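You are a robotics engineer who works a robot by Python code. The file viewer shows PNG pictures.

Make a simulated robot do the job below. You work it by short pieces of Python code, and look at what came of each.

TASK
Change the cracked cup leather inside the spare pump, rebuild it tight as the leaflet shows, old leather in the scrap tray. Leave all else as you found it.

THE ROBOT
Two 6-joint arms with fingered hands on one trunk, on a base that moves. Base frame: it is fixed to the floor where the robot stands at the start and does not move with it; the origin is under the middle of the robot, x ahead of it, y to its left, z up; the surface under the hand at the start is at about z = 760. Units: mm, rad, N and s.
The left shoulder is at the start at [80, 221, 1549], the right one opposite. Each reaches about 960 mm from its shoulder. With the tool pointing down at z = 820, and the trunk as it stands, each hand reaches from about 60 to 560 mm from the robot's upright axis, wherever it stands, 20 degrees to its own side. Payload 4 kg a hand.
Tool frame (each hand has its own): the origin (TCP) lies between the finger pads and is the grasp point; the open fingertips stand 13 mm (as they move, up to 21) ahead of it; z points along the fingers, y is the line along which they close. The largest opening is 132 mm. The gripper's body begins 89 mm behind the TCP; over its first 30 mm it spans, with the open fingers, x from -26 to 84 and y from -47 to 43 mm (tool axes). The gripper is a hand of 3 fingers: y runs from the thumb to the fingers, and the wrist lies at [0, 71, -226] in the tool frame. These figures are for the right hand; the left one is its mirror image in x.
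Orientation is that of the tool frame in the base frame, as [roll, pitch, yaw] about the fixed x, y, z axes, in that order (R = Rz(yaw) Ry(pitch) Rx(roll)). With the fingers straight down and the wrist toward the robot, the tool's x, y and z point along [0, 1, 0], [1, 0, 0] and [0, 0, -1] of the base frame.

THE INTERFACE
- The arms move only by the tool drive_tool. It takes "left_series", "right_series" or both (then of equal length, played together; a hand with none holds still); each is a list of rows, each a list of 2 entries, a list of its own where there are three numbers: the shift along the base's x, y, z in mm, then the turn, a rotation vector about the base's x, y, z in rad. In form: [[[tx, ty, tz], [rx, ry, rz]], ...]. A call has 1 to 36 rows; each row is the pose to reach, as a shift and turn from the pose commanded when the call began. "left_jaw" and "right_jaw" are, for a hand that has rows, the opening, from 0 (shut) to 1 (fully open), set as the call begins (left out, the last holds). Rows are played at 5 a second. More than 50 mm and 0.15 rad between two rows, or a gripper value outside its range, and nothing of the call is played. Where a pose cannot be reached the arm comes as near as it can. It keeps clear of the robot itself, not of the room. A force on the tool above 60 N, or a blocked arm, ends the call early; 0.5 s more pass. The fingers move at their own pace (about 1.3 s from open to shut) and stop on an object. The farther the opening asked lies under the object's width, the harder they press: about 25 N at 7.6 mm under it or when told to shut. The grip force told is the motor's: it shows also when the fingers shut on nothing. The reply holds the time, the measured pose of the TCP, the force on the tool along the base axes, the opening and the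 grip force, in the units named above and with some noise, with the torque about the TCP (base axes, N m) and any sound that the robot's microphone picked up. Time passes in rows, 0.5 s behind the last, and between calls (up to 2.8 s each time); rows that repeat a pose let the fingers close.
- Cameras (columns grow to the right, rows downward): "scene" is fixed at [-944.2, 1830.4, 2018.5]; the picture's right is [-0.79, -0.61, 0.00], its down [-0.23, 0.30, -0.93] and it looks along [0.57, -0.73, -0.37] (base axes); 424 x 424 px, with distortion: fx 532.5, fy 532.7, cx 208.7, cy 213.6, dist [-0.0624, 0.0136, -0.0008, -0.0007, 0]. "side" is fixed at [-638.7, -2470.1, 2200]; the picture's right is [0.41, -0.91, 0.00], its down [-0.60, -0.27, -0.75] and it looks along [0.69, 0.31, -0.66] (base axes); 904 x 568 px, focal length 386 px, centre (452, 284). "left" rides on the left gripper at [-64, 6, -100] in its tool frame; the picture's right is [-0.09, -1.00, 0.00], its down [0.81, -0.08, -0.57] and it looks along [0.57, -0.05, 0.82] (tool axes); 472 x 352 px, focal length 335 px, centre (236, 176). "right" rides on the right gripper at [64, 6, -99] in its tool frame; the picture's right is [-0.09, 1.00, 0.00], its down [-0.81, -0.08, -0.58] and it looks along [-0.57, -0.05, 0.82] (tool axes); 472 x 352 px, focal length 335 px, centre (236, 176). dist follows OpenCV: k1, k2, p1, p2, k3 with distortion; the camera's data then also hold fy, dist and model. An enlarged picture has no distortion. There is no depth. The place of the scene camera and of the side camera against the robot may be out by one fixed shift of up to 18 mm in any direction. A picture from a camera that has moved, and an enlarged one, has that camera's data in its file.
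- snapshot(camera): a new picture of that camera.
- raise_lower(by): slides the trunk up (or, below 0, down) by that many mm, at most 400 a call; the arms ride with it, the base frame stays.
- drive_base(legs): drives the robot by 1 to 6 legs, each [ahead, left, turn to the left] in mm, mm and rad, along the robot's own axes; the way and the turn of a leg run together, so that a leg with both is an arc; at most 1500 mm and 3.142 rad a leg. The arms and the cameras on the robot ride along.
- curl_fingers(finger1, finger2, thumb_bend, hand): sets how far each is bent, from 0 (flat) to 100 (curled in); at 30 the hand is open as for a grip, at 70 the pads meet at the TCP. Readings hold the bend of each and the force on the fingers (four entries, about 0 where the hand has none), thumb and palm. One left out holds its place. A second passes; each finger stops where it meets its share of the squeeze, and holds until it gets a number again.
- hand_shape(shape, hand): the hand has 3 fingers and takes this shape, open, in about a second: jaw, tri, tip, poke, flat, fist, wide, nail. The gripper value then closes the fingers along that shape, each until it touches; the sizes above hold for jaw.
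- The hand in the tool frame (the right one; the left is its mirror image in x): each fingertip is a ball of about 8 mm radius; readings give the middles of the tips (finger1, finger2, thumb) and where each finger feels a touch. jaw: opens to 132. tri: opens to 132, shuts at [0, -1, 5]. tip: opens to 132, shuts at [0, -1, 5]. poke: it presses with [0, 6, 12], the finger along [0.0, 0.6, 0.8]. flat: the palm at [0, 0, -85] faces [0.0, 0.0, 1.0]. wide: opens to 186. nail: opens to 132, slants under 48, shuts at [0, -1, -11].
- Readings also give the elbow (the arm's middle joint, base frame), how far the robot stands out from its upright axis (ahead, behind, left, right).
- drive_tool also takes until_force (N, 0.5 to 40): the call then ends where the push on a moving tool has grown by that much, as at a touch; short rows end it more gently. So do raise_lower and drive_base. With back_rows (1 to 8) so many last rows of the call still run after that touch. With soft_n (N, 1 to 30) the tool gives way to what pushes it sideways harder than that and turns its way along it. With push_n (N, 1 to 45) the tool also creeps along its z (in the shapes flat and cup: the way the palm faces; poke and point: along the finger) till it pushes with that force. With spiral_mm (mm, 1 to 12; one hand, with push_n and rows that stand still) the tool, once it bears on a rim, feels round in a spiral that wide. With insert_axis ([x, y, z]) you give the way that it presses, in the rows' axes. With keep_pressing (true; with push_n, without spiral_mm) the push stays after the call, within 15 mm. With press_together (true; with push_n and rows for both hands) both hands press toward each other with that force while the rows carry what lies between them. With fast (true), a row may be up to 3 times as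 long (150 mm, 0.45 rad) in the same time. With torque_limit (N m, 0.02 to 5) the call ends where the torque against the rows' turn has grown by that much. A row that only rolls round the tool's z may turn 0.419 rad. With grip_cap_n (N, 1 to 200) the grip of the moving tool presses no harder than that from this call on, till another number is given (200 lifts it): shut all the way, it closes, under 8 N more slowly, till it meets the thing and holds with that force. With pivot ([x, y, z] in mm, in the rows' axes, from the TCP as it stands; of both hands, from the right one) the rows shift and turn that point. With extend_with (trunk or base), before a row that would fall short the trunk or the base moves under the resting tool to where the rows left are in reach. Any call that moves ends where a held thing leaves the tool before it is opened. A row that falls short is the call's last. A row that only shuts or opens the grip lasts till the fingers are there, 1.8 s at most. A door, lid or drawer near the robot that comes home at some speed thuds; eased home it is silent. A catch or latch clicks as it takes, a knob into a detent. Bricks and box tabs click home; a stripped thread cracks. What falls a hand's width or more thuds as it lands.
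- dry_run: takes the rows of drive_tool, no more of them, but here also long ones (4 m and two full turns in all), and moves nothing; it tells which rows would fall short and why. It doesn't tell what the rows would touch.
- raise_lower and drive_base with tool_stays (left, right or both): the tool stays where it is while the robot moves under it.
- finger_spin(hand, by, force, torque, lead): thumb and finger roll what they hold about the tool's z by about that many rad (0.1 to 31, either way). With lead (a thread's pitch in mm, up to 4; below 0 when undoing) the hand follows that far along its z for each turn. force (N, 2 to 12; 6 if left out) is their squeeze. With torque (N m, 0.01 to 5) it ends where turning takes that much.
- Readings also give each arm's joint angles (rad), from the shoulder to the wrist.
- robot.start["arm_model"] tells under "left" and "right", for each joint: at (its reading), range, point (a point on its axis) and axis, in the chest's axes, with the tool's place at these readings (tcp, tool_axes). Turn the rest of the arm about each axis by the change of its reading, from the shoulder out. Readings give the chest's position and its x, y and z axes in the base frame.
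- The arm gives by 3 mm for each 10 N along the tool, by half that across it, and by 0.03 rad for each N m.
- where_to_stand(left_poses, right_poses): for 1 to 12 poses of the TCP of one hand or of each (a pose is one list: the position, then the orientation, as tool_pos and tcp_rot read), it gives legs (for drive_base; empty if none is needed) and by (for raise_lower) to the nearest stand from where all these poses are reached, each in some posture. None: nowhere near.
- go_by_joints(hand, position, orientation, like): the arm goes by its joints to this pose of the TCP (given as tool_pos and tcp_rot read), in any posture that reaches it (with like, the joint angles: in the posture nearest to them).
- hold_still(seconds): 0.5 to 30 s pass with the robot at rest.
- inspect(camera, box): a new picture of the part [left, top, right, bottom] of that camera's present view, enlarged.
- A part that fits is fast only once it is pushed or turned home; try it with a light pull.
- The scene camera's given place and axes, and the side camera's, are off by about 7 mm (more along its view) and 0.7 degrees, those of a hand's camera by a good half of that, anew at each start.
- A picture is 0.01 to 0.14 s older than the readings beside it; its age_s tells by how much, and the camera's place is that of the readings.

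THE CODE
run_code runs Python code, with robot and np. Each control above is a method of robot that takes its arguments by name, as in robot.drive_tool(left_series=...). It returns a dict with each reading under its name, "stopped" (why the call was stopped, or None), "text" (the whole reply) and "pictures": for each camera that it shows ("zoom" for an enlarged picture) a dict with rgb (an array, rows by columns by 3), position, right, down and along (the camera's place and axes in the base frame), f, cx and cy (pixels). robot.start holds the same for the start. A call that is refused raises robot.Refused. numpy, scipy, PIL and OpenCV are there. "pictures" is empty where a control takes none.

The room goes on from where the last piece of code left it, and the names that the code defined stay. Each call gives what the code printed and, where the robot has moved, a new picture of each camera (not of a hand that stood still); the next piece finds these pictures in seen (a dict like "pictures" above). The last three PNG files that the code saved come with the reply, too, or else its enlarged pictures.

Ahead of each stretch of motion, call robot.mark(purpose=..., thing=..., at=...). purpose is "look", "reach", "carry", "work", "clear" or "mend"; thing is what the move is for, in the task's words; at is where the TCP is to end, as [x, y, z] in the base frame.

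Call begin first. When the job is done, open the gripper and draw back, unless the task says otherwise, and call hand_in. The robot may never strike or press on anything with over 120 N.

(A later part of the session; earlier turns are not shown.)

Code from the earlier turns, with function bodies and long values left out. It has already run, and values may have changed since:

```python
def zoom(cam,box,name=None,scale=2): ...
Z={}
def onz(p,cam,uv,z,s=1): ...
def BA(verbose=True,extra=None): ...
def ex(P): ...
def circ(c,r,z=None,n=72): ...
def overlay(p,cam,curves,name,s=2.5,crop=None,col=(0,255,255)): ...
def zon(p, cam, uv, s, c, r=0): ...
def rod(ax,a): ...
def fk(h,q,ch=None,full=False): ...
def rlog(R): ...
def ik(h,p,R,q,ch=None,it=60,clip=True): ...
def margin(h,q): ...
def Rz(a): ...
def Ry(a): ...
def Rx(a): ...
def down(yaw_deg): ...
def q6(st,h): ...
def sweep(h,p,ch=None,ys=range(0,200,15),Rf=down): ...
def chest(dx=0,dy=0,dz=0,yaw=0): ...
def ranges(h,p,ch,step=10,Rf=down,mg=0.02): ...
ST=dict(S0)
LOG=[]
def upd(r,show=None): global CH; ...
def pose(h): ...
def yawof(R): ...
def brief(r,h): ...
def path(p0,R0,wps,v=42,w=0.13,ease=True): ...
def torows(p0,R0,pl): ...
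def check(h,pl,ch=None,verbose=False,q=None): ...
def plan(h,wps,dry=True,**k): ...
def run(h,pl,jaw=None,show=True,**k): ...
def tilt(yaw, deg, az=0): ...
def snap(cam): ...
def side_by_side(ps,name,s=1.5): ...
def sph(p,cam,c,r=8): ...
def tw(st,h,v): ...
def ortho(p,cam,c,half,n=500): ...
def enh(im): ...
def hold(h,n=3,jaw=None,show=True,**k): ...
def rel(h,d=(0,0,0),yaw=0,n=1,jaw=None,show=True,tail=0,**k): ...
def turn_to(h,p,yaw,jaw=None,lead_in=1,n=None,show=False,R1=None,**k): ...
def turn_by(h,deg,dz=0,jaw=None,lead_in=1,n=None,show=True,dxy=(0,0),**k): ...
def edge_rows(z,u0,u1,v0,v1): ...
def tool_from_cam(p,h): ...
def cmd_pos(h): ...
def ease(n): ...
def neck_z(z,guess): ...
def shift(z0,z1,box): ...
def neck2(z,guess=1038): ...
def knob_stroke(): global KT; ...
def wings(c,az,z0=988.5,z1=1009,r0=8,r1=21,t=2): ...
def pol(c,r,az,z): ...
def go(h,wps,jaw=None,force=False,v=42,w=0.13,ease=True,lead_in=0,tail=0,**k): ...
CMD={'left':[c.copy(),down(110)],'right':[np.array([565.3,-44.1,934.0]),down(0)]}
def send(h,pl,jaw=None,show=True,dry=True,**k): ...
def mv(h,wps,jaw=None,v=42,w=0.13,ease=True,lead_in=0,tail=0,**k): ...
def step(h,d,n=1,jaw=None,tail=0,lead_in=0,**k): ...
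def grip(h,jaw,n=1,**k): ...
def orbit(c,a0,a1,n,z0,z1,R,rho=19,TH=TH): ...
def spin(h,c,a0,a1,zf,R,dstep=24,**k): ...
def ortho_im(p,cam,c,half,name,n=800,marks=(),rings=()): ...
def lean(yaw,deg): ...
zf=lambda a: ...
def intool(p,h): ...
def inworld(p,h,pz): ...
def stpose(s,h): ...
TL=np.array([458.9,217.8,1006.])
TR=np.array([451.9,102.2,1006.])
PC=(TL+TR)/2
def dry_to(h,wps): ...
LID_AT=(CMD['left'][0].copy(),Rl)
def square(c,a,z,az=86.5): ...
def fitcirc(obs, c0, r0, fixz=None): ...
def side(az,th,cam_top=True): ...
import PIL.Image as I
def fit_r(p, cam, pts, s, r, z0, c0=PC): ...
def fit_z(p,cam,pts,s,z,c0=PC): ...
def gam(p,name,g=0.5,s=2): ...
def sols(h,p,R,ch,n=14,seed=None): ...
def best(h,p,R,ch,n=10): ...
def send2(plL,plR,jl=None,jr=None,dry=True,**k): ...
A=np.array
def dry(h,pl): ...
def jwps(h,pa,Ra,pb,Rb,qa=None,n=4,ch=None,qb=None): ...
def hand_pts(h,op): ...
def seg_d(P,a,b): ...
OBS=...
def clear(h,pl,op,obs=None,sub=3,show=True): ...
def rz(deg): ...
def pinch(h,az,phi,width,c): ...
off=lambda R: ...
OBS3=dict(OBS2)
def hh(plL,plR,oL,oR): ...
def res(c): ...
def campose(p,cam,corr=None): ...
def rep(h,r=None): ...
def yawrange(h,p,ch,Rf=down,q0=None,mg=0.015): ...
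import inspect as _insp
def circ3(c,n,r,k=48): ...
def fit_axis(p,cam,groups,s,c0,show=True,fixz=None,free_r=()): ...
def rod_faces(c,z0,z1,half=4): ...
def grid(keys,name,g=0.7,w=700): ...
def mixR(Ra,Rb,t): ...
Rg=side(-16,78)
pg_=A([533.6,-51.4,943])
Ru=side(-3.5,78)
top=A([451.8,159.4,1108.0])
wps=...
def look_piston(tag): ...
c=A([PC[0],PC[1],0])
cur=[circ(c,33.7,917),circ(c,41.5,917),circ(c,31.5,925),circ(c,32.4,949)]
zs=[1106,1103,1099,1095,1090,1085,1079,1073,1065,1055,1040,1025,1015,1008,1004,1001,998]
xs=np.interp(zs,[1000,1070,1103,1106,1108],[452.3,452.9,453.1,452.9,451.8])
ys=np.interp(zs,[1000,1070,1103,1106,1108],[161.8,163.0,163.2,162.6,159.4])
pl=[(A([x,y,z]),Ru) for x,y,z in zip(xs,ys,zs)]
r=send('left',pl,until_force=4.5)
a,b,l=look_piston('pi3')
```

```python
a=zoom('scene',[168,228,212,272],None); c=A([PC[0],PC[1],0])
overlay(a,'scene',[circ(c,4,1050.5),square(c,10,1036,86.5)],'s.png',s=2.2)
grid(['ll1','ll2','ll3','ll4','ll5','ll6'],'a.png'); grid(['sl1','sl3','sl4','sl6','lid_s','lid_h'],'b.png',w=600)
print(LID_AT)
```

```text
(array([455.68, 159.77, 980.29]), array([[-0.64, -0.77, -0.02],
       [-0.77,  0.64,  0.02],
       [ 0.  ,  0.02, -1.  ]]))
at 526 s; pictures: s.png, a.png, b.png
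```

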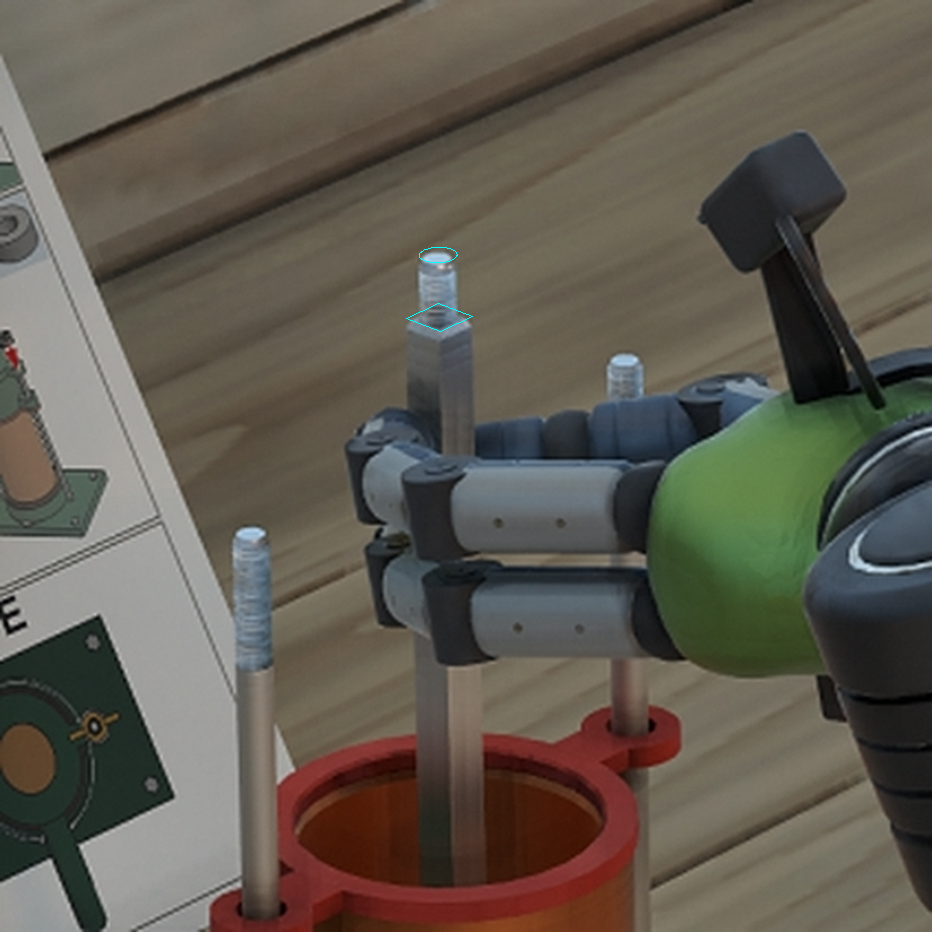

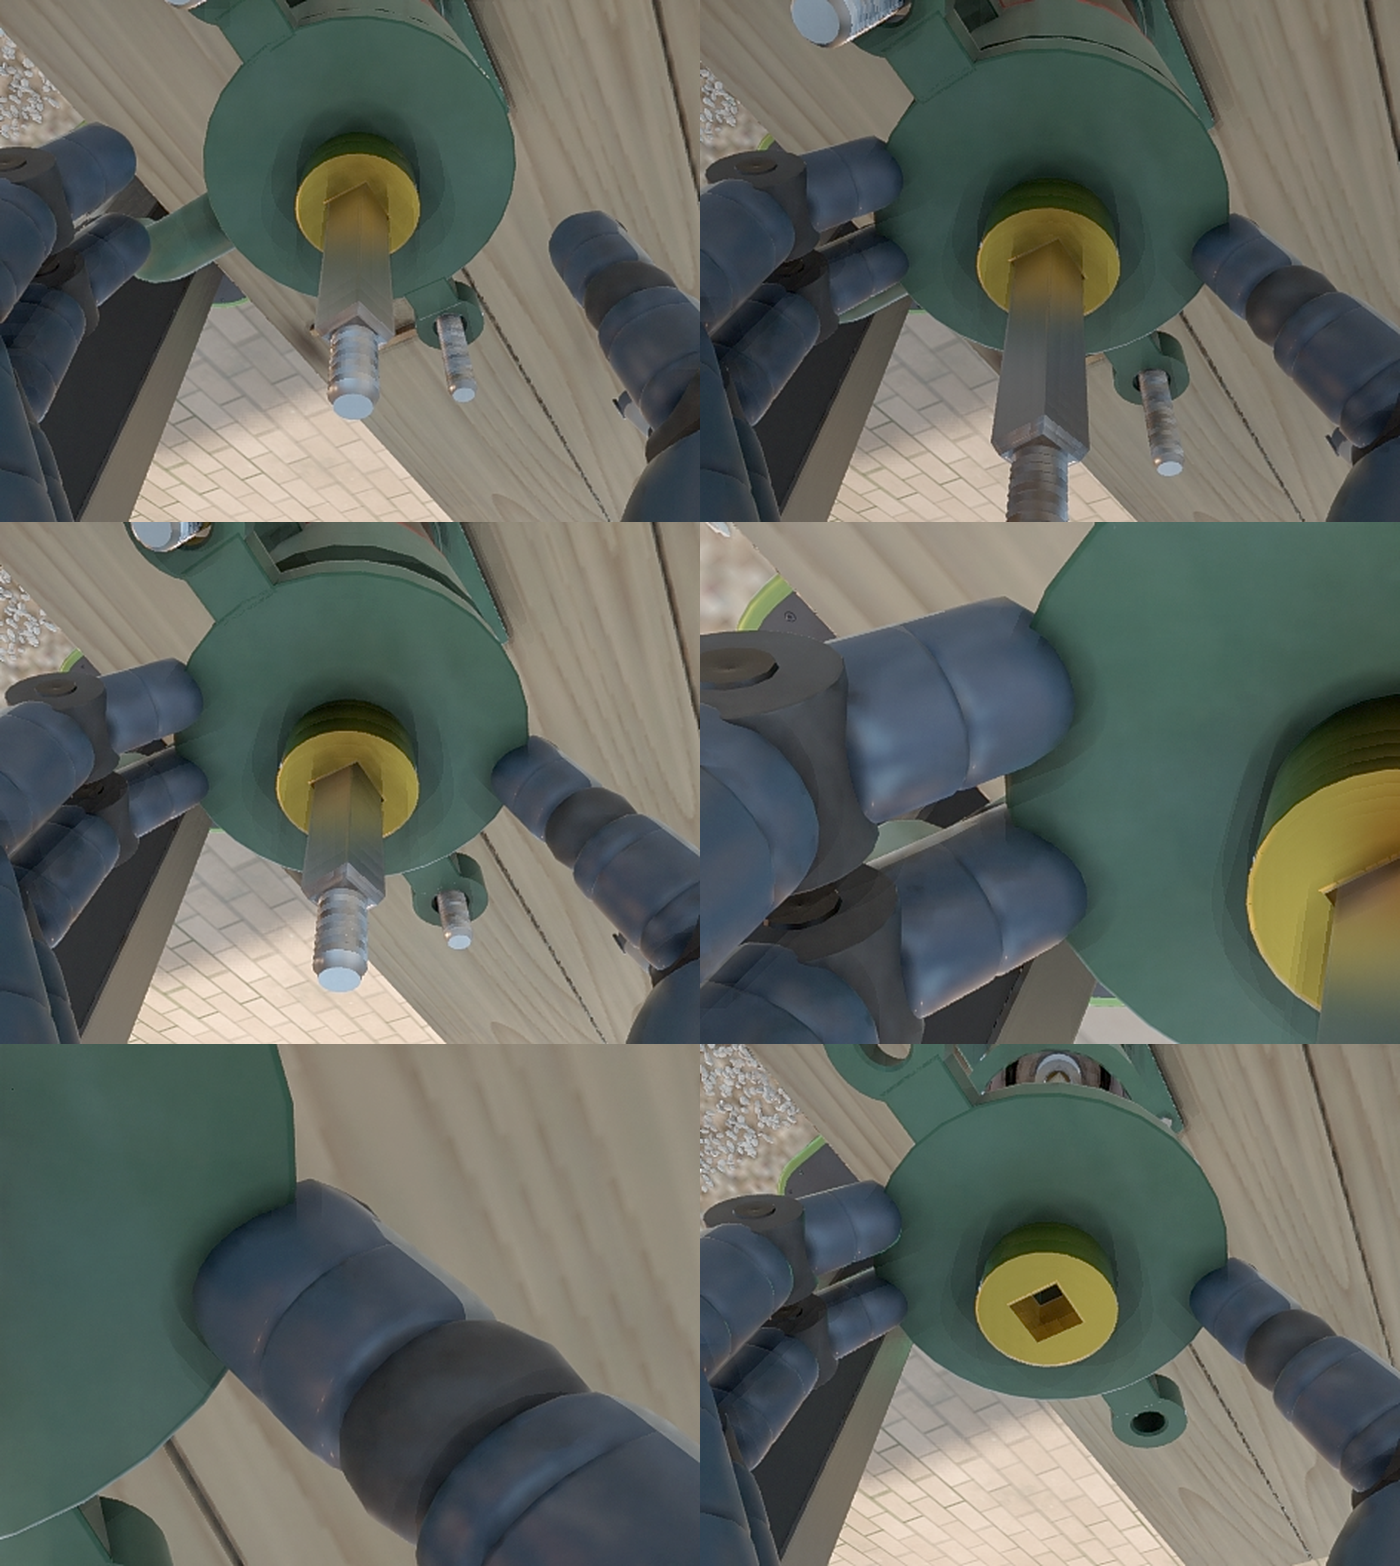

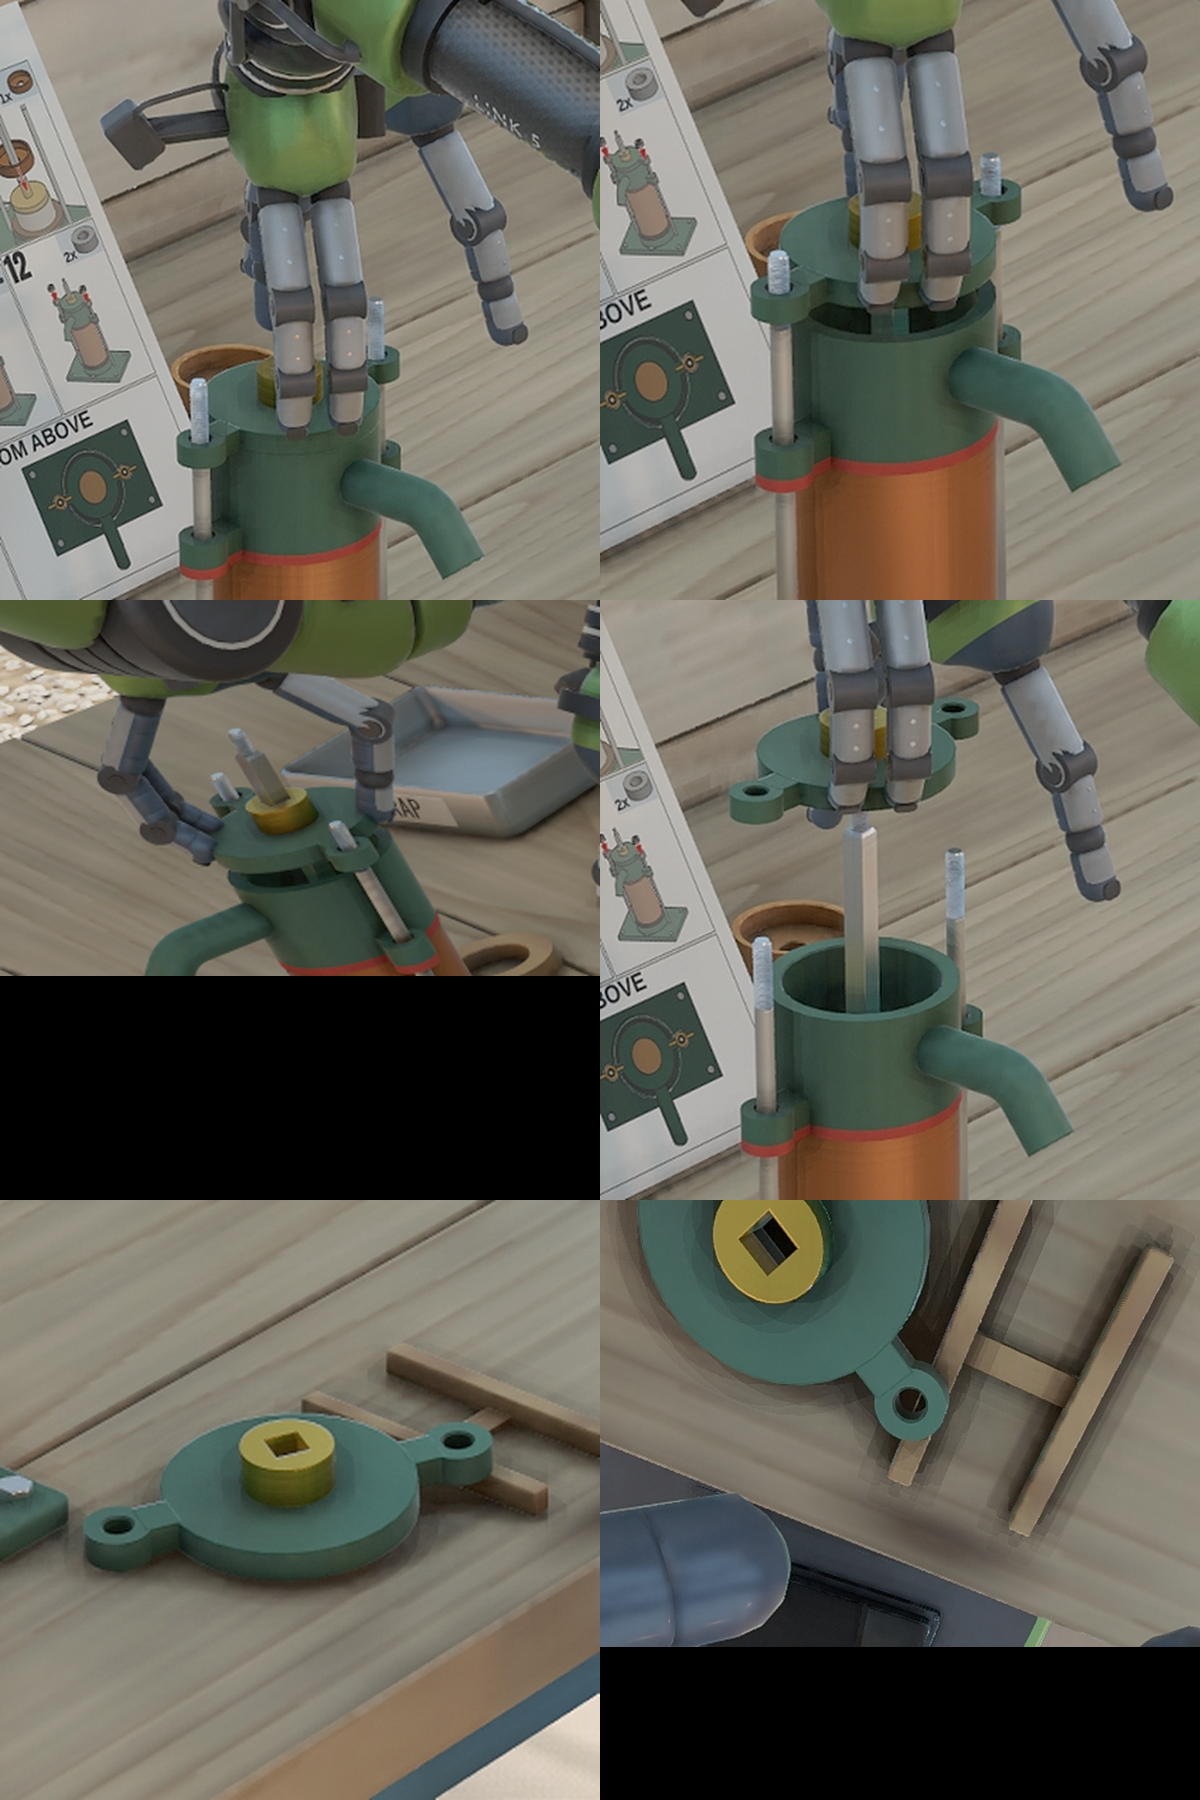

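```python
print(type(LOG),len(LOG),type(LOG[0]))
e=LOG[0]; print(e.keys() if isinstance(e,dict) else e)
for i,e in enumerate(LOG):
    if isinstance(e,dict) and 'left_tool_pos' in e and 255<e['t']<345:
        print(i,e['t'],e['left_tool_pos'],e.get('left_shape'),e['left_grip_width'],e['left_finger forces'],e['left_contact_force'],e.get('heard'))
```

```text
<class 'list'> 180 <class 'dict'>
dict_keys(['stopped', 'text', 't', 'left_tool_pos', 'left_tcp_rot', 'left_contact_force', 'left_torque', 'left_grip_width', 'left_gripper_force', 'left_shape', 'left_bend', 'left_finger forces', 'left_fingertips', 'left_joint angles', 'left_elbow', 'right_tool_pos', 'right_tcp_rot', 'right_contact_force', 'right_torque', 'right_grip_width', 'right_gripper_force', 'right_shape', 'right_bend', 'right_finger forces', 'right_fingertips', 'right_joint angles', 'right_elbow', "left joints allow a turn about the tool's z of", 'trunk travel left (down, up)', 'robot x, y, heading', 'stands out', 'chest position', 'chest axes'])
76 256.2 [404.8, 121.2, 1008.3] nail 100.3 [0.0, 0.0, 0.0, 0.1, 2.0, 0.0] [-3.1, -0.4, -1.4] None
77 263.5 [425.2, 139.0, 1011.7] nail 99.8 [0.1, 0.0, 0.0, 0.0, 2.1, 0.0] [0.7, -1.5, -0.8] None
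78 270.1 [425.7, 143.6, 1013.8] nail 98.9 [0.0, 0.0, 0.1, 0.0, 0.1, 0.0] [-0.2, 0.0, -0.9] None
79 271.5 [451.4, 102.2, 1003.7] nail 98.9 [0.0, 0.0, 0.0, 0.1, 0.0, 0.0] [0.1, 0.4, 0.3] None
80 273.6 [451.6, 102.2, 1003.6] nail 24.9 [0.1, 0.0, 0.1, 0.0, 0.0, 0.1] [-0.3, 0.1, 0.7] None
81 274.6 [454.2, 102.4, 989.3] nail 24.9 [0.0, 0.1, 0.1, 0.0, 0.1, 0.0] [0.5, -0.2, -0.2] None
82 276.4 [454.2, 102.1, 989.3] nail 9.8 [3.5, 2.8, 0.0, 0.1, 8.2, 0.0] [1.0, -2.0, -0.2] None
83 277.9 [453.2, 101.5, 1012.8] nail 9.5 [4.7, 3.7, 0.1, 0.1, 6.8, 0.0] [-0.7, -0.6, -0.9] None
84 281.9 [428.6, 351.4, 770.0] nail 9.2 [5.2, 3.4, 0.1, 0.0, 6.7, 0.0] [0.1, 0.3, -1.5] None
85 284.1 [425.4, 350.2, 757.4] nail 9.4 [5.4, 3.6, 0.1, 0.0, 8.0, 0.0] [0.3, 0.4, 1.0] None
86 285.7 [425.8, 350.9, 759.1] nail 34.4 [0.1, 0.0, 0.0, 0.0, 2.6, 0.0] [0.0, 0.0, 2.8] None
87 288.6 [458.2, 217.1, 986.6] nail 31.0 [0.0, 0.0, 0.1, 0.0, 0.0, 0.0] [-0.6, 0.3, 0.3] None
88 290.1 [460.3, 216.9, 978.9] nail 31.3 [0.1, 0.1, 0.0, 0.1, 0.6, 0.0] [0.3, -0.1, 1.3] None
89 291.6 [460.3, 217.0, 978.9] nail 14.5 [2.9, 3.4, 0.0, 0.0, 6.1, 0.0] [-0.5, -0.6, -0.5] None
90 293.5 [461.4, 216.4, 1011.9] nail 13.7 [2.9, 3.3, 0.0, 0.0, 5.4, 0.1] [-0.1, -0.4, 0.0] None
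91 296.5 [435.7, 435.9, 769.3] nail 13.9 [2.2, 3.1, 0.0, 0.1, 4.8, 0.1] [0.7, 0.4, 0.6] None
92 298.4 [436.3, 436.6, 760.5] nail 14.6 [2.5, 3.2, 0.0, 0.0, 5.1, 0.0] [-0.4, 0.1, 0.0] None
93 299.6 [434.6, 436.3, 760.9] nail 28.4 [0.0, 0.0, 0.0, 0.0, 0.1, 0.0] [-0.1, 0.2, -0.1] None
94 303.8 [452.5, 100.2, 984.9] nail 28.5 [0.1, 0.0, 0.1, 0.1, 0.0, 0.0] [-0.3, -0.3, 0.5] None
95 306.0 [454.4, 99.8, 977.0] nail 28.5 [1.4, 0.0, 0.0, 0.0, 0.0, 0.1] [-0.6, 0.0, 1.7] None
96 307.6 [452.9, 101.5, 976.1] nail 14.5 [5.0, 2.6, 0.0, 0.0, 5.8, 0.1] [0.4, 0.4, 1.4] None
97 309.5 [452.4, 100.8, 1011.1] nail 12.9 [4.1, 2.3, 0.0, 0.1, 4.9, 0.1] [-0.3, 0.8, 0.5] None
98 314.3 [352.0, 514.0, 766.9] nail 13.0 [3.7, 1.5, 0.1, 0.1, 3.8, 0.0] [-0.2, 0.8, -0.2] None
99 316.5 [351.6, 514.1, 758.0] nail 13.6 [3.6, 2.1, 0.0, 0.1, 5.3, 0.0] [-0.2, 0.1, 1.5] None
100 318.0 [351.6, 514.3, 758.2] nail 31.2 [0.0, 0.1, 0.0, 0.0, 2.3, 0.1] [-0.5, 0.2, 2.6] None
101 319.2 [353.4, 510.0, 799.9] nail 28.7 [0.0, 0.2, 0.0, 0.0, 0.0, 0.1] [0.3, -0.2, -0.3] None
102 323.1 [453.9, 160.3, 1001.5] nail 100.0 [0.0, 0.1, 0.0, 0.0, 0.0, 0.0] [-0.1, -0.9, -0.5] None
103 324.6 [455.5, 159.2, 981.2] nail 100.0 [0.0, 0.0, 0.0, 0.0, 0.0, 0.1] [0.6, 0.3, -0.6] None
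104 326.0 [455.0, 160.2, 981.2] nail 66.4 [9.2, 8.7, 0.0, 0.0, 18.2, 0.0] [2.2, 1.1, 0.1] None
105 327.2 [455.8, 158.5, 994.1] nail 66.4 [9.4, 9.2, 0.1, 0.0, 17.6, 0.0] [-0.7, 0.3, -4.9] None
106 331.0 [456.7, 160.8, 1073.0] nail 66.3 [9.3, 8.9, 0.0, 0.0, 17.1, 0.1] [0.4, 0.7, -5.3] None
107 333.8 [342.3, -30.2, 969.3] nail 59.6 [0.1, 0.1, 0.1, 0.0, 0.0, 0.1] [1.1, 0.0, -0.1] thud
108 334.9 [342.6, -30.5, 968.9] jaw 130.9 [0.0, 0.0, 0.0, 0.0, 0.0, 0.0] [0.4, 0.7, -0.8] None
109 338.1 [432.4, 158.5, 1023.6] jaw 34.7 [0.0, 0.1, 0.1, 0.0, 0.1, 0.0] [0.1, -0.4, -0.7] None
110 339.7 [454.1, 160.5, 1013.4] jaw 34.7 [0.0, 0.1, 0.0, 0.0, 0.1, 0.1] [-0.2, -0.6, 0.6] None
111 341.3 [454.4, 160.6, 1013.0] jaw 7.0 [7.9, 10.2, 0.1, 0.0, 17.9, 0.0] [0.4, 0.5, -1.2] None
112 343.0 [453.4, 160.4, 1041.4] jaw 6.3 [7.4, 13.9, 0.0, 0.0, 18.9, 0.0] [-1.0, -0.2, -6.6] None
at 526 s; pictures: none, as the robot has not moved
```

```python
for i in (103,104,105,106,107):
    e=LOG[i]; print(e['t'],e['left_fingertips'],e.get('left_touch'),e['left_bend'],e['left_torque'], e['stopped'])
for i,e in enumerate(LOG):
    if e['right_finger forces'][4]>12: print(i,e['t'],e['right_tool_pos'],e['right_grip_width'],e['right_finger forces'],e['right_fingertips'],e.get('right_touch'),e['right_contact_force'],e['right_torque'])
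```

```text
324.6 [[-12.4, 57.7, 5.0], [12.4, 57.8, 4.9], [0.3, -59.6, 4.1]] None [40.0, 40.0, 40.0] [0.0, 0.01, 0.02] None
326.0 [[-11.2, 42.7, 2.7], [11.7, 42.1, 2.9], [-0.2, -42.7, 0.7]] [[-10.5, 40.7, 1.6], [9.4, 39.4, 3.4], [-0.2, -39.9, -0.2]] [50.0, 50.0, 48.0] [-0.01, 0.0, 0.03] None
327.2 [[-11.2, 42.7, 2.7], [11.7, 42.1, 2.9], [-0.2, -42.7, 0.7]] [[-11.1, 39.8, 2.6], [10.1, 40.3, 3.5], [0.4, -40.0, -0.2]] [50.0, 50.0, 48.0] [0.01, 0.03, 0.02] None
331.0 [[-11.2, 42.7, 2.7], [11.7, 42.1, 2.9], [-0.2, -42.7, 0.7]] [[-10.6, 40.2, 2.5], [9.9, 40.1, 3.0], [0.3, -38.9, -0.1]] [50.0, 50.0, 48.0] [-0.01, 0.0, -0.04] None
333.8 [[-11.8, 32.4, -3.0], [11.9, 33.1, -0.7], [0.2, -29.5, -4.5]] None [57.0, 56.0, 48.0] [-0.02, 0.04, 0.0] stopped in row 12 (left hand): the held thing left the tool; the commanded pose is now the measured one
124 374.4 [452.4, 156.9, 961.0] 67.3 [12.3, 11.7, 0.0, 0.0, 24.2, 0.0] [[11.6, 41.1, 5.0], [-11.9, 41.0, 5.4], [0.0, -43.3, 3.8]] [[11.8, 39.4, 5.4], [-10.5, 38.6, 5.7], [1.0, -40.1, 4.5]] [-1.4, -1.0, 1.3] [-0.05, -0.04, 0.08]
125 375.7 [452.9, 156.9, 973.0] 67.2 [12.6, 11.8, 0.0, 0.0, 25.5, 0.1] [[11.6, 41.1, 5.0], [-11.9, 41.0, 5.4], [0.0, -43.3, 3.8]] [[11.0, 38.7, 4.7], [-11.0, 38.1, 5.0], [1.4, -39.5, 3.9]] [-1.4, -0.5, -8.0] [-0.05, -0.08, 0.08]
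126 379.6 [452.1, 157.9, 1059.5] 67.1 [13.4, 11.9, 0.0, 0.0, 24.4, 0.0] [[11.6, 41.1, 5.0], [-11.9, 41.0, 5.4], [0.0, -43.3, 3.8]] [[11.1, 38.5, 5.0], [-11.3, 38.2, 5.4], [0.6, -40.3, 4.5]] [0.1, 0.4, -8.6] [-0.02, -0.17, 0.0]
127 385.7 [456.0, -292.6, 822.8] 66.8 [13.0, 11.8, 0.1, 0.0, 23.9, 0.1] [[11.6, 41.1, 5.0], [-11.9, 41.0, 5.4], [0.0, -43.3, 3.8]] [[11.5, 38.9, 5.6], [-10.3, 38.0, 5.4], [0.8, -39.7, 3.7]] [-0.4, -1.1, -8.1] [-0.16, 0.01, 0.0]
128 388.5 [454.9, -292.0, 803.6] 66.6 [13.3, 13.4, 0.1, 0.1, 24.2, 0.0] [[11.6, 41.1, 5.0], [-12.0, 40.0, 4.9], [0.0, -43.3, 3.8]] [[11.3, 39.1, 4.9], [-11.3, 37.1, 4.3], [1.7, -40.7, 4.2]] [1.1, -0.4, 1.0] [0.02, 0.15, 0.0]
144 425.1 [534.2, -51.7, 801.9] 26.8 [0.1, 12.2, 0.0, 0.0, 12.1, 0.0] [[11.6, 25.4, 5.1], [-12.2, 21.5, 8.9], [0.3, -14.5, 6.7]] [None, [-9.8, 15.4, 8.3], [-2.7, -8.4, 6.9]] [2.3, 1.0, -0.8] [0.03, -0.01, -0.01]
145 427.1 [534.0, -51.9, 801.9] 26.7 [0.0, 12.3, 0.0, 0.0, 12.2, 0.1] [[11.6, 25.4, 5.1], [-12.2, 21.5, 8.9], [0.3, -14.5, 6.7]] [None, [-10.0, 16.0, 7.8], [-1.9, -8.9, 7.4]] [0.8, -0.2, -0.6] [-0.01, 0.02, -0.03]
170 504.4 [531.7, -52.1, 801.0] 31.6 [0.1, 11.7, 0.0, 0.0, 13.3, 0.1] [[11.9, 31.2, 4.1], [-11.5, 21.0, 4.1], [-0.9, -13.7, 3.2]] [None, [-10.1, 17.6, 3.3], [-1.9, -9.8, 4.6]] [-2.3, 1.1, 10.8] [0.0, -0.03, -0.03]
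at 526 s; pictures: none, as the robot has not moved
```

```python
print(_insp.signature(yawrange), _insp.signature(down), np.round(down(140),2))
def yr(h,p,Rf=down,q0=None):
    out=[]
    q=A(ST[h+'_joint angles'])[[0,1,3,4,5,6]]
    for y in range(-180,180,10):
        best=-9
        for s in ([q]+([A([0,0.3,1.0,0,-1.8,0]),A([0,0.3,1.0,0.6,-1.8,1.0]),A([0,0.3,1.0,-0.6,-1.8,-1.0]),A([0,0.3,1.0,0,-1.8,2.5]),A([0,0.3,1.0,0,-1.8,-2.5])])):
            res=ik(h,A(p,float),Rf(y),s.copy(),clip=False)
            qq=res[0] if isinstance(res,tuple) else res
            pp,RR=fk(h,qq)[:2]
            if np.linalg.norm(pp-A(p))<1 and qq[4]<0: best=max(best,margin(h,qq) if np.isscalar(margin(h,qq)) else min(np.atleast_1d(margin(h,qq))))
        if best>-0.15: out.append((y,round(float(best),2)))
    return out
for h in ('right','left'):
    for p in ([455.4,160,992],[455.4,160,1082],[333,24,782]):
        print(h,p,yr(h,p))
```

```text
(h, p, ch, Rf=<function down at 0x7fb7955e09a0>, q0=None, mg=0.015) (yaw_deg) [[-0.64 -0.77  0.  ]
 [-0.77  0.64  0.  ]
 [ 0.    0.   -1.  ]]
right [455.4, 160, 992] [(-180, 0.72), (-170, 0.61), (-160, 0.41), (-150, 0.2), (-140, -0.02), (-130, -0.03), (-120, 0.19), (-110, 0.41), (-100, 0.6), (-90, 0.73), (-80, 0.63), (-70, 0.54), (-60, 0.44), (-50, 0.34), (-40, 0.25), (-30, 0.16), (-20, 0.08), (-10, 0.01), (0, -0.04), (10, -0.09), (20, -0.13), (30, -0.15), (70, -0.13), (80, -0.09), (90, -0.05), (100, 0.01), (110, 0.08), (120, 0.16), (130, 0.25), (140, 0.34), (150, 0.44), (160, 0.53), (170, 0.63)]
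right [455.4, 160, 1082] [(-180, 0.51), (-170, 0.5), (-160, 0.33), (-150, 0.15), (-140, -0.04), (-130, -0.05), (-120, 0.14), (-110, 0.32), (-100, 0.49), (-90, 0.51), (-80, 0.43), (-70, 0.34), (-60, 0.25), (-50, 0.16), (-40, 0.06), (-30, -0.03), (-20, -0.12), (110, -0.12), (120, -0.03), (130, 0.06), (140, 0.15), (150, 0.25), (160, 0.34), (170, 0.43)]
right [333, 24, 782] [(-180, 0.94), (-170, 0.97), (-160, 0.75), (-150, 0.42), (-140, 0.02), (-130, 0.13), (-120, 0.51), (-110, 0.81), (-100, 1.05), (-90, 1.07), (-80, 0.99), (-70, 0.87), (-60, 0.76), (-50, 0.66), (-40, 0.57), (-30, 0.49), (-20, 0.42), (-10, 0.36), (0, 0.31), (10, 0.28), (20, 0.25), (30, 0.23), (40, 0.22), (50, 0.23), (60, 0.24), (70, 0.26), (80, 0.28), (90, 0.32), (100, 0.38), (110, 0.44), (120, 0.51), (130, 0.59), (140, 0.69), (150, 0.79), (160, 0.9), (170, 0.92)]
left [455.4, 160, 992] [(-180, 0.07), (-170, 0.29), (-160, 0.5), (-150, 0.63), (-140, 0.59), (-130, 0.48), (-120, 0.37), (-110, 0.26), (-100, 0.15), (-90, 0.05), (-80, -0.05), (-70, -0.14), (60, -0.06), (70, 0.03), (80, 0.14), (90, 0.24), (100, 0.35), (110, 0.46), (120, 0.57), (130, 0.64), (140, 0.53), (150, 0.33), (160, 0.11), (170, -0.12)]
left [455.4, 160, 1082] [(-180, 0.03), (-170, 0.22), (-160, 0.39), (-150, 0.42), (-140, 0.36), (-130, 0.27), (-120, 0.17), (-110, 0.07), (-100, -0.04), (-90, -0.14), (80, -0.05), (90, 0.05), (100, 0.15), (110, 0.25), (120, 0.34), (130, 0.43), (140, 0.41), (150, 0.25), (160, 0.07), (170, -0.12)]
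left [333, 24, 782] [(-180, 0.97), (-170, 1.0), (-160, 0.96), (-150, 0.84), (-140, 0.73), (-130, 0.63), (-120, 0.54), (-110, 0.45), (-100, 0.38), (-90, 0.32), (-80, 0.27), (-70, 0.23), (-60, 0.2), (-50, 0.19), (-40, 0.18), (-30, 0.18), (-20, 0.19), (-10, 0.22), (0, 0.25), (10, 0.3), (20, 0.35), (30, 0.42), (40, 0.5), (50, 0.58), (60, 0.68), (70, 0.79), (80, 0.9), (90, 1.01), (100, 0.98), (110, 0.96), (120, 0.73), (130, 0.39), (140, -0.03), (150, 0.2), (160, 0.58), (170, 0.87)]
at 526 s; pictures: none, as the robot has not moved
```

```python
for n in ['WASH_L_AT','WASH_R_AT','WASH_L_SET','WASH_R_SET','NUT_L_AT','NUT_R_AT','NUT_L_SET','NUT_R_SET','KNOB_SET']:
    v=globals()[n]; print(n, np.round(v[0],1), round(yawof(v[1]),1) if len(v)>1 and np.shape(v[1])==(3,3) else v[1:], np.round(v[1][:,2],3) if np.shape(v[1])==(3,3) else '')
ph=zoom('right',[140,0,340,210],None); Z['hd_r']=ph
print(ph['position'],pose('right')[0])
gam(ph,'a.png',0.6,3)
```

```text
WASH_L_AT [459.9 216.8 978. ] 133.0 [ 0.  0. -1.]
WASH_R_AT [452.3 101.8 975.6] 133.0 [ 0.  0. -1.]
WASH_L_SET [436.  436.  761.7] 133.0 [ 0.  0. -1.]
WASH_R_SET [352.  514.  758.8] 133.0 [ 0.  0. -1.]
NUT_L_AT [ 460.2  217.1 1003.6] 132.0 [-0.07  0.08 -0.99]
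NUT_R_AT [453.4 100.7 988.8] 133.0 [ 0.  0. -1.]
NUT_L_SET [347.2 345.  775.7] 132.0 [-0.07  0.08 -0.99]
NUT_R_SET [425.  350.  757.2] 133.0 [ 0.  0. -1.]
KNOB_SET [348.2 430.2 790.9] 150.1 [-0.01  0.   -1.  ]
[ 468.  -296.6  990.5] [ 446.1 -289.9  874.3]
at 526 s; pictures: a.png
```

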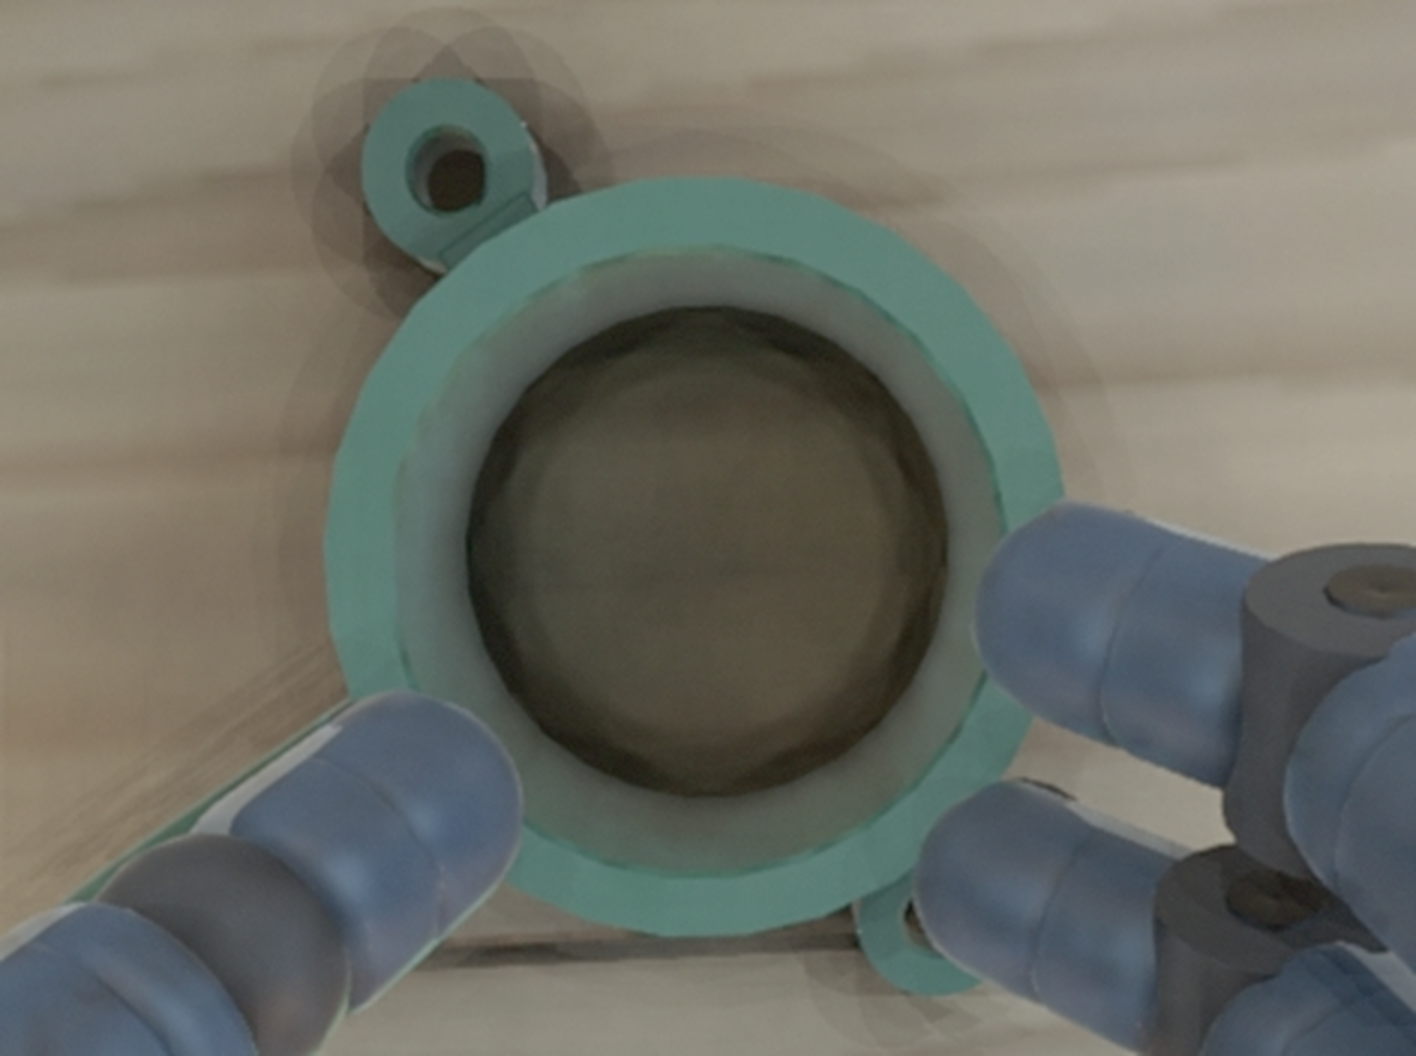

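```python
G=[([(325,545),(360,402),(440,282),(555,205),(690,177),(830,197),(945,270),(1030,385),(1060,480),(1000,775),(900,880),(780,927),(680,936),(560,912),(345,680)],41,0),
   ([(394,545),(440,385),(570,275),(700,245),(860,295),(980,440),(860,830),(700,874),(560,845),(410,670)],34,0),
   ([(467,550),(520,395),(700,306),(870,380),(948,550),(880,725),(705,796),(540,725)],34,52)]
c,n=fit_axis(ph,'right',G,3,A([455,-290,811]),free_r=(0,1,2),fixz=(811.3,2))
e1=onz(ph,'right',(446,168),768.5,3); print('ear1',e1,np.linalg.norm((e1-c)[:2]),np.degrees(np.arctan2(e1[1]-c[1],e1[0]-c[0])))
e1b=onz(ph,'right',(456,180),759.3,3); print('ear1 bottom',e1b,np.linalg.norm((e1b-c)[:2]))
print('hole dia',np.linalg.norm(onz(ph,'right',(407,168),768.5,3)-onz(ph,'right',(486,168),768.5,3)))
e2=onz(ph,'right',(935,920),768.5,3); print('ear2',e2,np.linalg.norm((e2-c)[:2]),np.degrees(np.arctan2(e1[1]-e2[1],e1[0]-e2[0])))
HC=c.copy()
```

```text
c [ 460.71 -291.55  811.3 ] n [ 0.01 -0.    1.  ] tilt 0.4 rms 0.26 [40.34 33.33 33.17]
ear1 [ 513.16 -264.72  768.5 ] 58.9184763414592 27.093634368174197
ear1 bottom [ 513.33 -264.47  759.3 ] 59.18443670422891
hole dia 10.081622373463935
ear2 [ 408.03 -317.41  768.5 ] 58.68075865291687 26.62093411228152
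at 526 s; pictures: none, as the robot has not moved
```

```python
robot.mark(purpose='work',thing='piston',at=[451,160,999])
pl=[(A([451.2,160.2,999.5]),Ru),(A([451.2,159.8,997.5]),Ru),(A([451.2,159.8,997.5]),Ru)]
r=send('left',pl); print(r.get('heard'))
u=A([np.cos(np.radians(-4.6)),np.sin(np.radians(-4.6)),0]); RH3=tilt(-94.6,22,-4.6)
pH=HC-9.0*u; pH[2]=803.5; pH[:2]+=A([0.6,0.6]); print(pH)
p0=CMD['left'][0]
wL=[(A([428,161.5,1008]),Ru),(A([418,170,1050]),mixR(Ru,down(133),0.3)),(A([425,270,1010]),mixR(Ru,down(133),0.65)),(A([434,400,880]),mixR(Ru,down(133),0.93)),(A([436,436,820]),down(133))]
plL=path(p0,Ru,wL,v=36)
print(len(plL),dry('left',plL)); qs=check('left',plL)
for (p_,R_),q in zip(plL,qs): print(np.round(p_),np.round(q,2))
OBS4=dict(OBS3); OBS4['rod']=OBS['rod']; 
clear('left',plL,36,OBS4)
```

```text
t=526.5 p=[451.5 159.3 999.5] cmd=[451.2 159.8 997.5] yaw=86.8 dR=[0.16 0.07 0.33] F=[0.6, 0.5, 2.7] Fm=None T=[0.05, 0.01, -0.02] w=7.4 ff=[8.7, 11.4, 0.0, 0.1, 19.5, 0.1]  
None
[ 452.34 -290.23  803.5 ]
18 left hand would fall short: row 9, 10, 11, 12, 13, 14, 15, 16, 17, 18 (row 9: the arm would meet the robot's body; short by 21.0 mm and 0.087 rad; another posture of the arm reaches the last pose; with extend_with the robot looks for a place from which the row
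rows 18 worst margin 0.371 end q [ 0.71  0.16  1.1   0.73 -1.31  1.4 ]
[ 443.  160. 1001.] [ 0.16 -0.52  1.72  1.65 -0.92 -0.21]
[ 426.  162. 1012.] [ 0.18 -0.58  1.8   1.62 -0.92 -0.14]
[ 422.  164. 1027.] [ 0.12 -0.63  1.93  1.5  -0.82  0.12]
[ 419.  166. 1041.] [ 0.07 -0.65  2.05  1.34 -0.75  0.42]
[ 418.  168. 1049.] [ 0.03 -0.65  2.13  1.15 -0.73  0.73]
[ 418.  175. 1049.] [ 0.03 -0.63  2.18  1.   -0.77  0.99]
[ 420.  195. 1043.] [ 0.12 -0.59  2.19  0.92 -0.89  1.15]
[ 422.  222. 1032.] [ 0.24 -0.54  2.18  0.88 -1.03  1.26]
[ 424.  251. 1019.] [ 0.34 -0.46  2.15  0.85 -1.17  1.35]
[ 426.  279. 1005.] [ 0.42 -0.39  2.09  0.82 -1.28  1.43]
[428. 307. 984.] [ 0.5  -0.31  2.    0.81 -1.34  1.45]
[429. 332. 960.] [ 0.55 -0.24  1.89  0.8  -1.38  1.46]
[431. 356. 934.] [ 0.6  -0.17  1.77  0.78 -1.4   1.47]
[433. 379. 908.] [ 0.64 -0.1   1.64  0.76 -1.41  1.47]
[434. 400. 880.] [ 0.67 -0.02  1.48  0.74 -1.4   1.47]
[435. 419. 851.] [ 0.69  0.06  1.31  0.73 -1.37  1.44]
[436. 432. 828.] [ 0.71  0.13  1.16  0.73 -1.33  1.41]
[436. 436. 820.] [ 0.71  0.16  1.1   0.73 -1.31  1.4 ]
{'TL': (14.7, 8), 'TR': (15.0, 0), 'barrel': (39.0, 0), 'rod': (10.5, 6), 'head': (408.9, 0)} zmin 804.0
at 527 s; pictures: scene, side
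```

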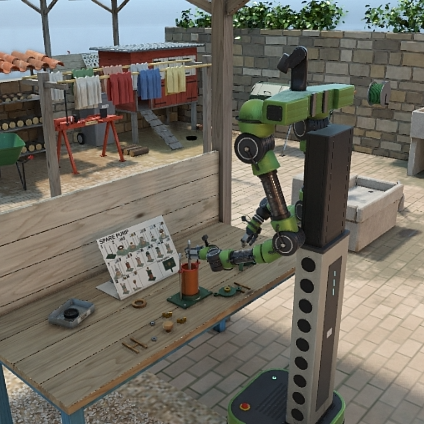

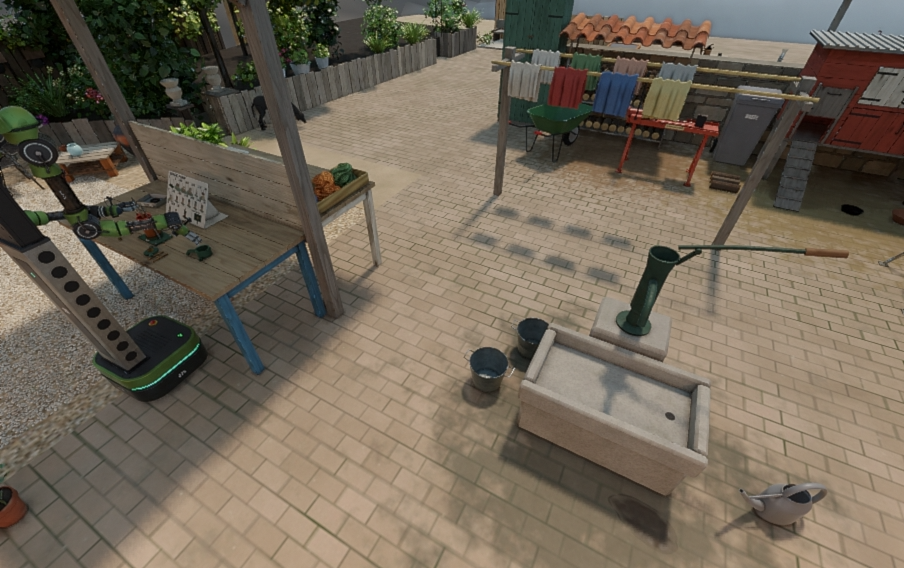

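```python
wL=[(A([451,160,1040]),Ru),(A([453,163,1078]),mixR(Ru,down(133),0.12)),(A([470,215,1085]),mixR(Ru,down(133),0.5)),(A([480,300,1020]),mixR(Ru,down(133),0.85)),(A([455,400,890]),down(133)),(A([436,436,815]),down(133))]
plL=path(p0,Ru,wL,v=38)
print(len(plL),dry('left',plL)); qs=check('left',plL)
for (p_,R_),q in zip(plL,qs): print(np.round(p_),np.round(q,2))
clear('left',plL,36,OBS4)
plR0=path(CMD['right'][0],CMD['right'][1],[(A([pH[0],pH[1],850]),RH3),(pH,RH3)],v=10)
print(len(plR0))
```

```text
20 ok
rows 20 worst margin 0.32 end q [ 0.71  0.16  1.08  0.73 -1.3   1.38]
[ 451.  160. 1007.] [ 0.15 -0.51  1.74  1.63 -0.91 -0.17]
[ 451.  160. 1035.] [ 0.15 -0.54  1.84  1.58 -0.91 -0.08]
[ 452.  161. 1069.] [ 0.1  -0.58  2.02  1.41 -0.83  0.24]
[ 454.  165. 1079.] [ 0.07 -0.58  2.11  1.24 -0.79  0.54]
[ 457.  173. 1082.] [ 0.06 -0.56  2.17  1.08 -0.81  0.82]
[ 462.  184. 1084.] [ 0.08 -0.52  2.21  0.95 -0.88  1.06]
[ 466.  198. 1085.] [ 0.12 -0.47  2.23  0.85 -0.98  1.27]
[ 470.  213. 1085.] [ 0.16 -0.4   2.25  0.78 -1.1   1.45]
[ 473.  229. 1081.] [ 0.2  -0.34  2.23  0.73 -1.21  1.59]
[ 476.  249. 1067.] [ 0.25 -0.27  2.18  0.71 -1.3   1.69]
[ 478.  271. 1048.] [ 0.31 -0.19  2.1   0.7  -1.38  1.76]
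[ 480.  293. 1027.] [ 0.36 -0.12  2.    0.69 -1.44  1.82]
[ 479.  318. 1002.] [ 0.42 -0.07  1.89  0.69 -1.47  1.81]
[474. 342. 973.] [ 0.48 -0.04  1.78  0.7  -1.47  1.77]
[467. 365. 944.] [ 0.53 -0.01  1.66  0.7  -1.46  1.71]
[460. 386. 913.] [ 0.58  0.03  1.53  0.7  -1.44  1.66]
[453. 405. 882.] [ 0.63  0.08  1.39  0.7  -1.41  1.6 ]
[445. 422. 849.] [ 0.67  0.12  1.24  0.71 -1.36  1.5 ]
[438. 433. 823.] [ 0.7   0.15  1.12  0.72 -1.31  1.41]
[436. 436. 815.] [ 0.71  0.16  1.08  0.73 -1.3   1.38]
{'TL': (10.9, 0), 'TR': (9.5, 0), 'barrel': (44.6, 0), 'rod': (10.6, 0), 'head': (410.8, 0)} zmin 799.0
10
at 527 s; pictures: scene, side
```

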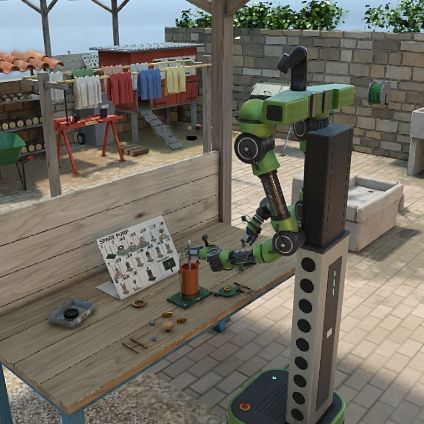

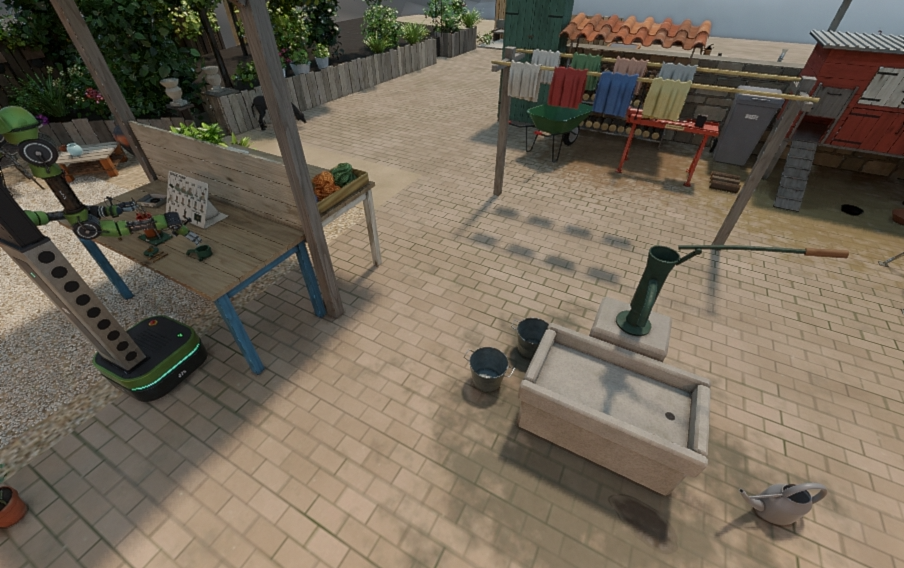

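```python
plL=[(A([451.2,159.8,1000]),Ru)]*2+path(A([451.2,159.8,1000]),Ru,wL,v=38)
plR=[tuple(CMD['right'])]*(len(plL)-len(plR0))+plR0
robot.mark(purpose='reach',thing='head',at=[float(x) for x in pH])
r=send2(plL,plR,jl=36/132,jr=104/132)
print(r.get('heard'))
ph=snap('right'); Z['hd_r2']=ph; gam(ph,'a.png',0.6,2)
a=zoom('scene',[168,228,212,272],None); c=A([PC[0],PC[1],0])
overlay(a,'scene',[circ(c,4,1050.5),square(c,10,1036,86.5)],'s.png',s=2.2)
p=rod_faces(PC,1000,1030)
```

```text
left t=530.7 p=[467.9 367.2 943.6] cmd=[468.71 366.33 942.79] dR=[0. 0. 0.] F=[0.0, -0.5, 0.7] w=0.0 ff=[0.0, 0.0, 0.0, 0.0, 0.0, 0.0]
right t=530.7 p=[ 450.5 -290.2  838.4] cmd=[ 450.12 -289.96  838.83] dR=[0. 0. 0.] F=[0.7, 0.4, -0.1] w=0.0 ff=[0.1, 0.0, 0.0, 0.1, 0.0, 0.1]
['stopped in row 19 (left hand): the held thing left the tool; the commanded pose is now the measured one']
None
[(np.float64(-11.25), np.float64(2.3)), (np.float64(-8.25), np.float64(3.9)), (np.float64(-7.0), np.float64(3.4)), (np.float64(-5.25), np.float64(1.0)), (np.float64(-4.0), np.float64(1.2)), (np.float64(-3.0), np.float64(1.0)), (np.float64(-1.75), np.float64(2.3)), (np.float64(-0.75), np.float64(3.8)), (np.float64(2.75), np.float64(4.9)), (np.float64(3.75), np.float64(5.5)), (np.float64(4.5), np.float64(1.4)), (np.float64(5.5), np.float64(1.6)), (np.float64(6.25), np.float64(1.1)), (np.float64(7.75), np.float64(1.6)), (np.float64(8.25), np.float64(1.6))] view az 130.0
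at 531 s; pictures: scene, right, left, side, a.png, s.png
```

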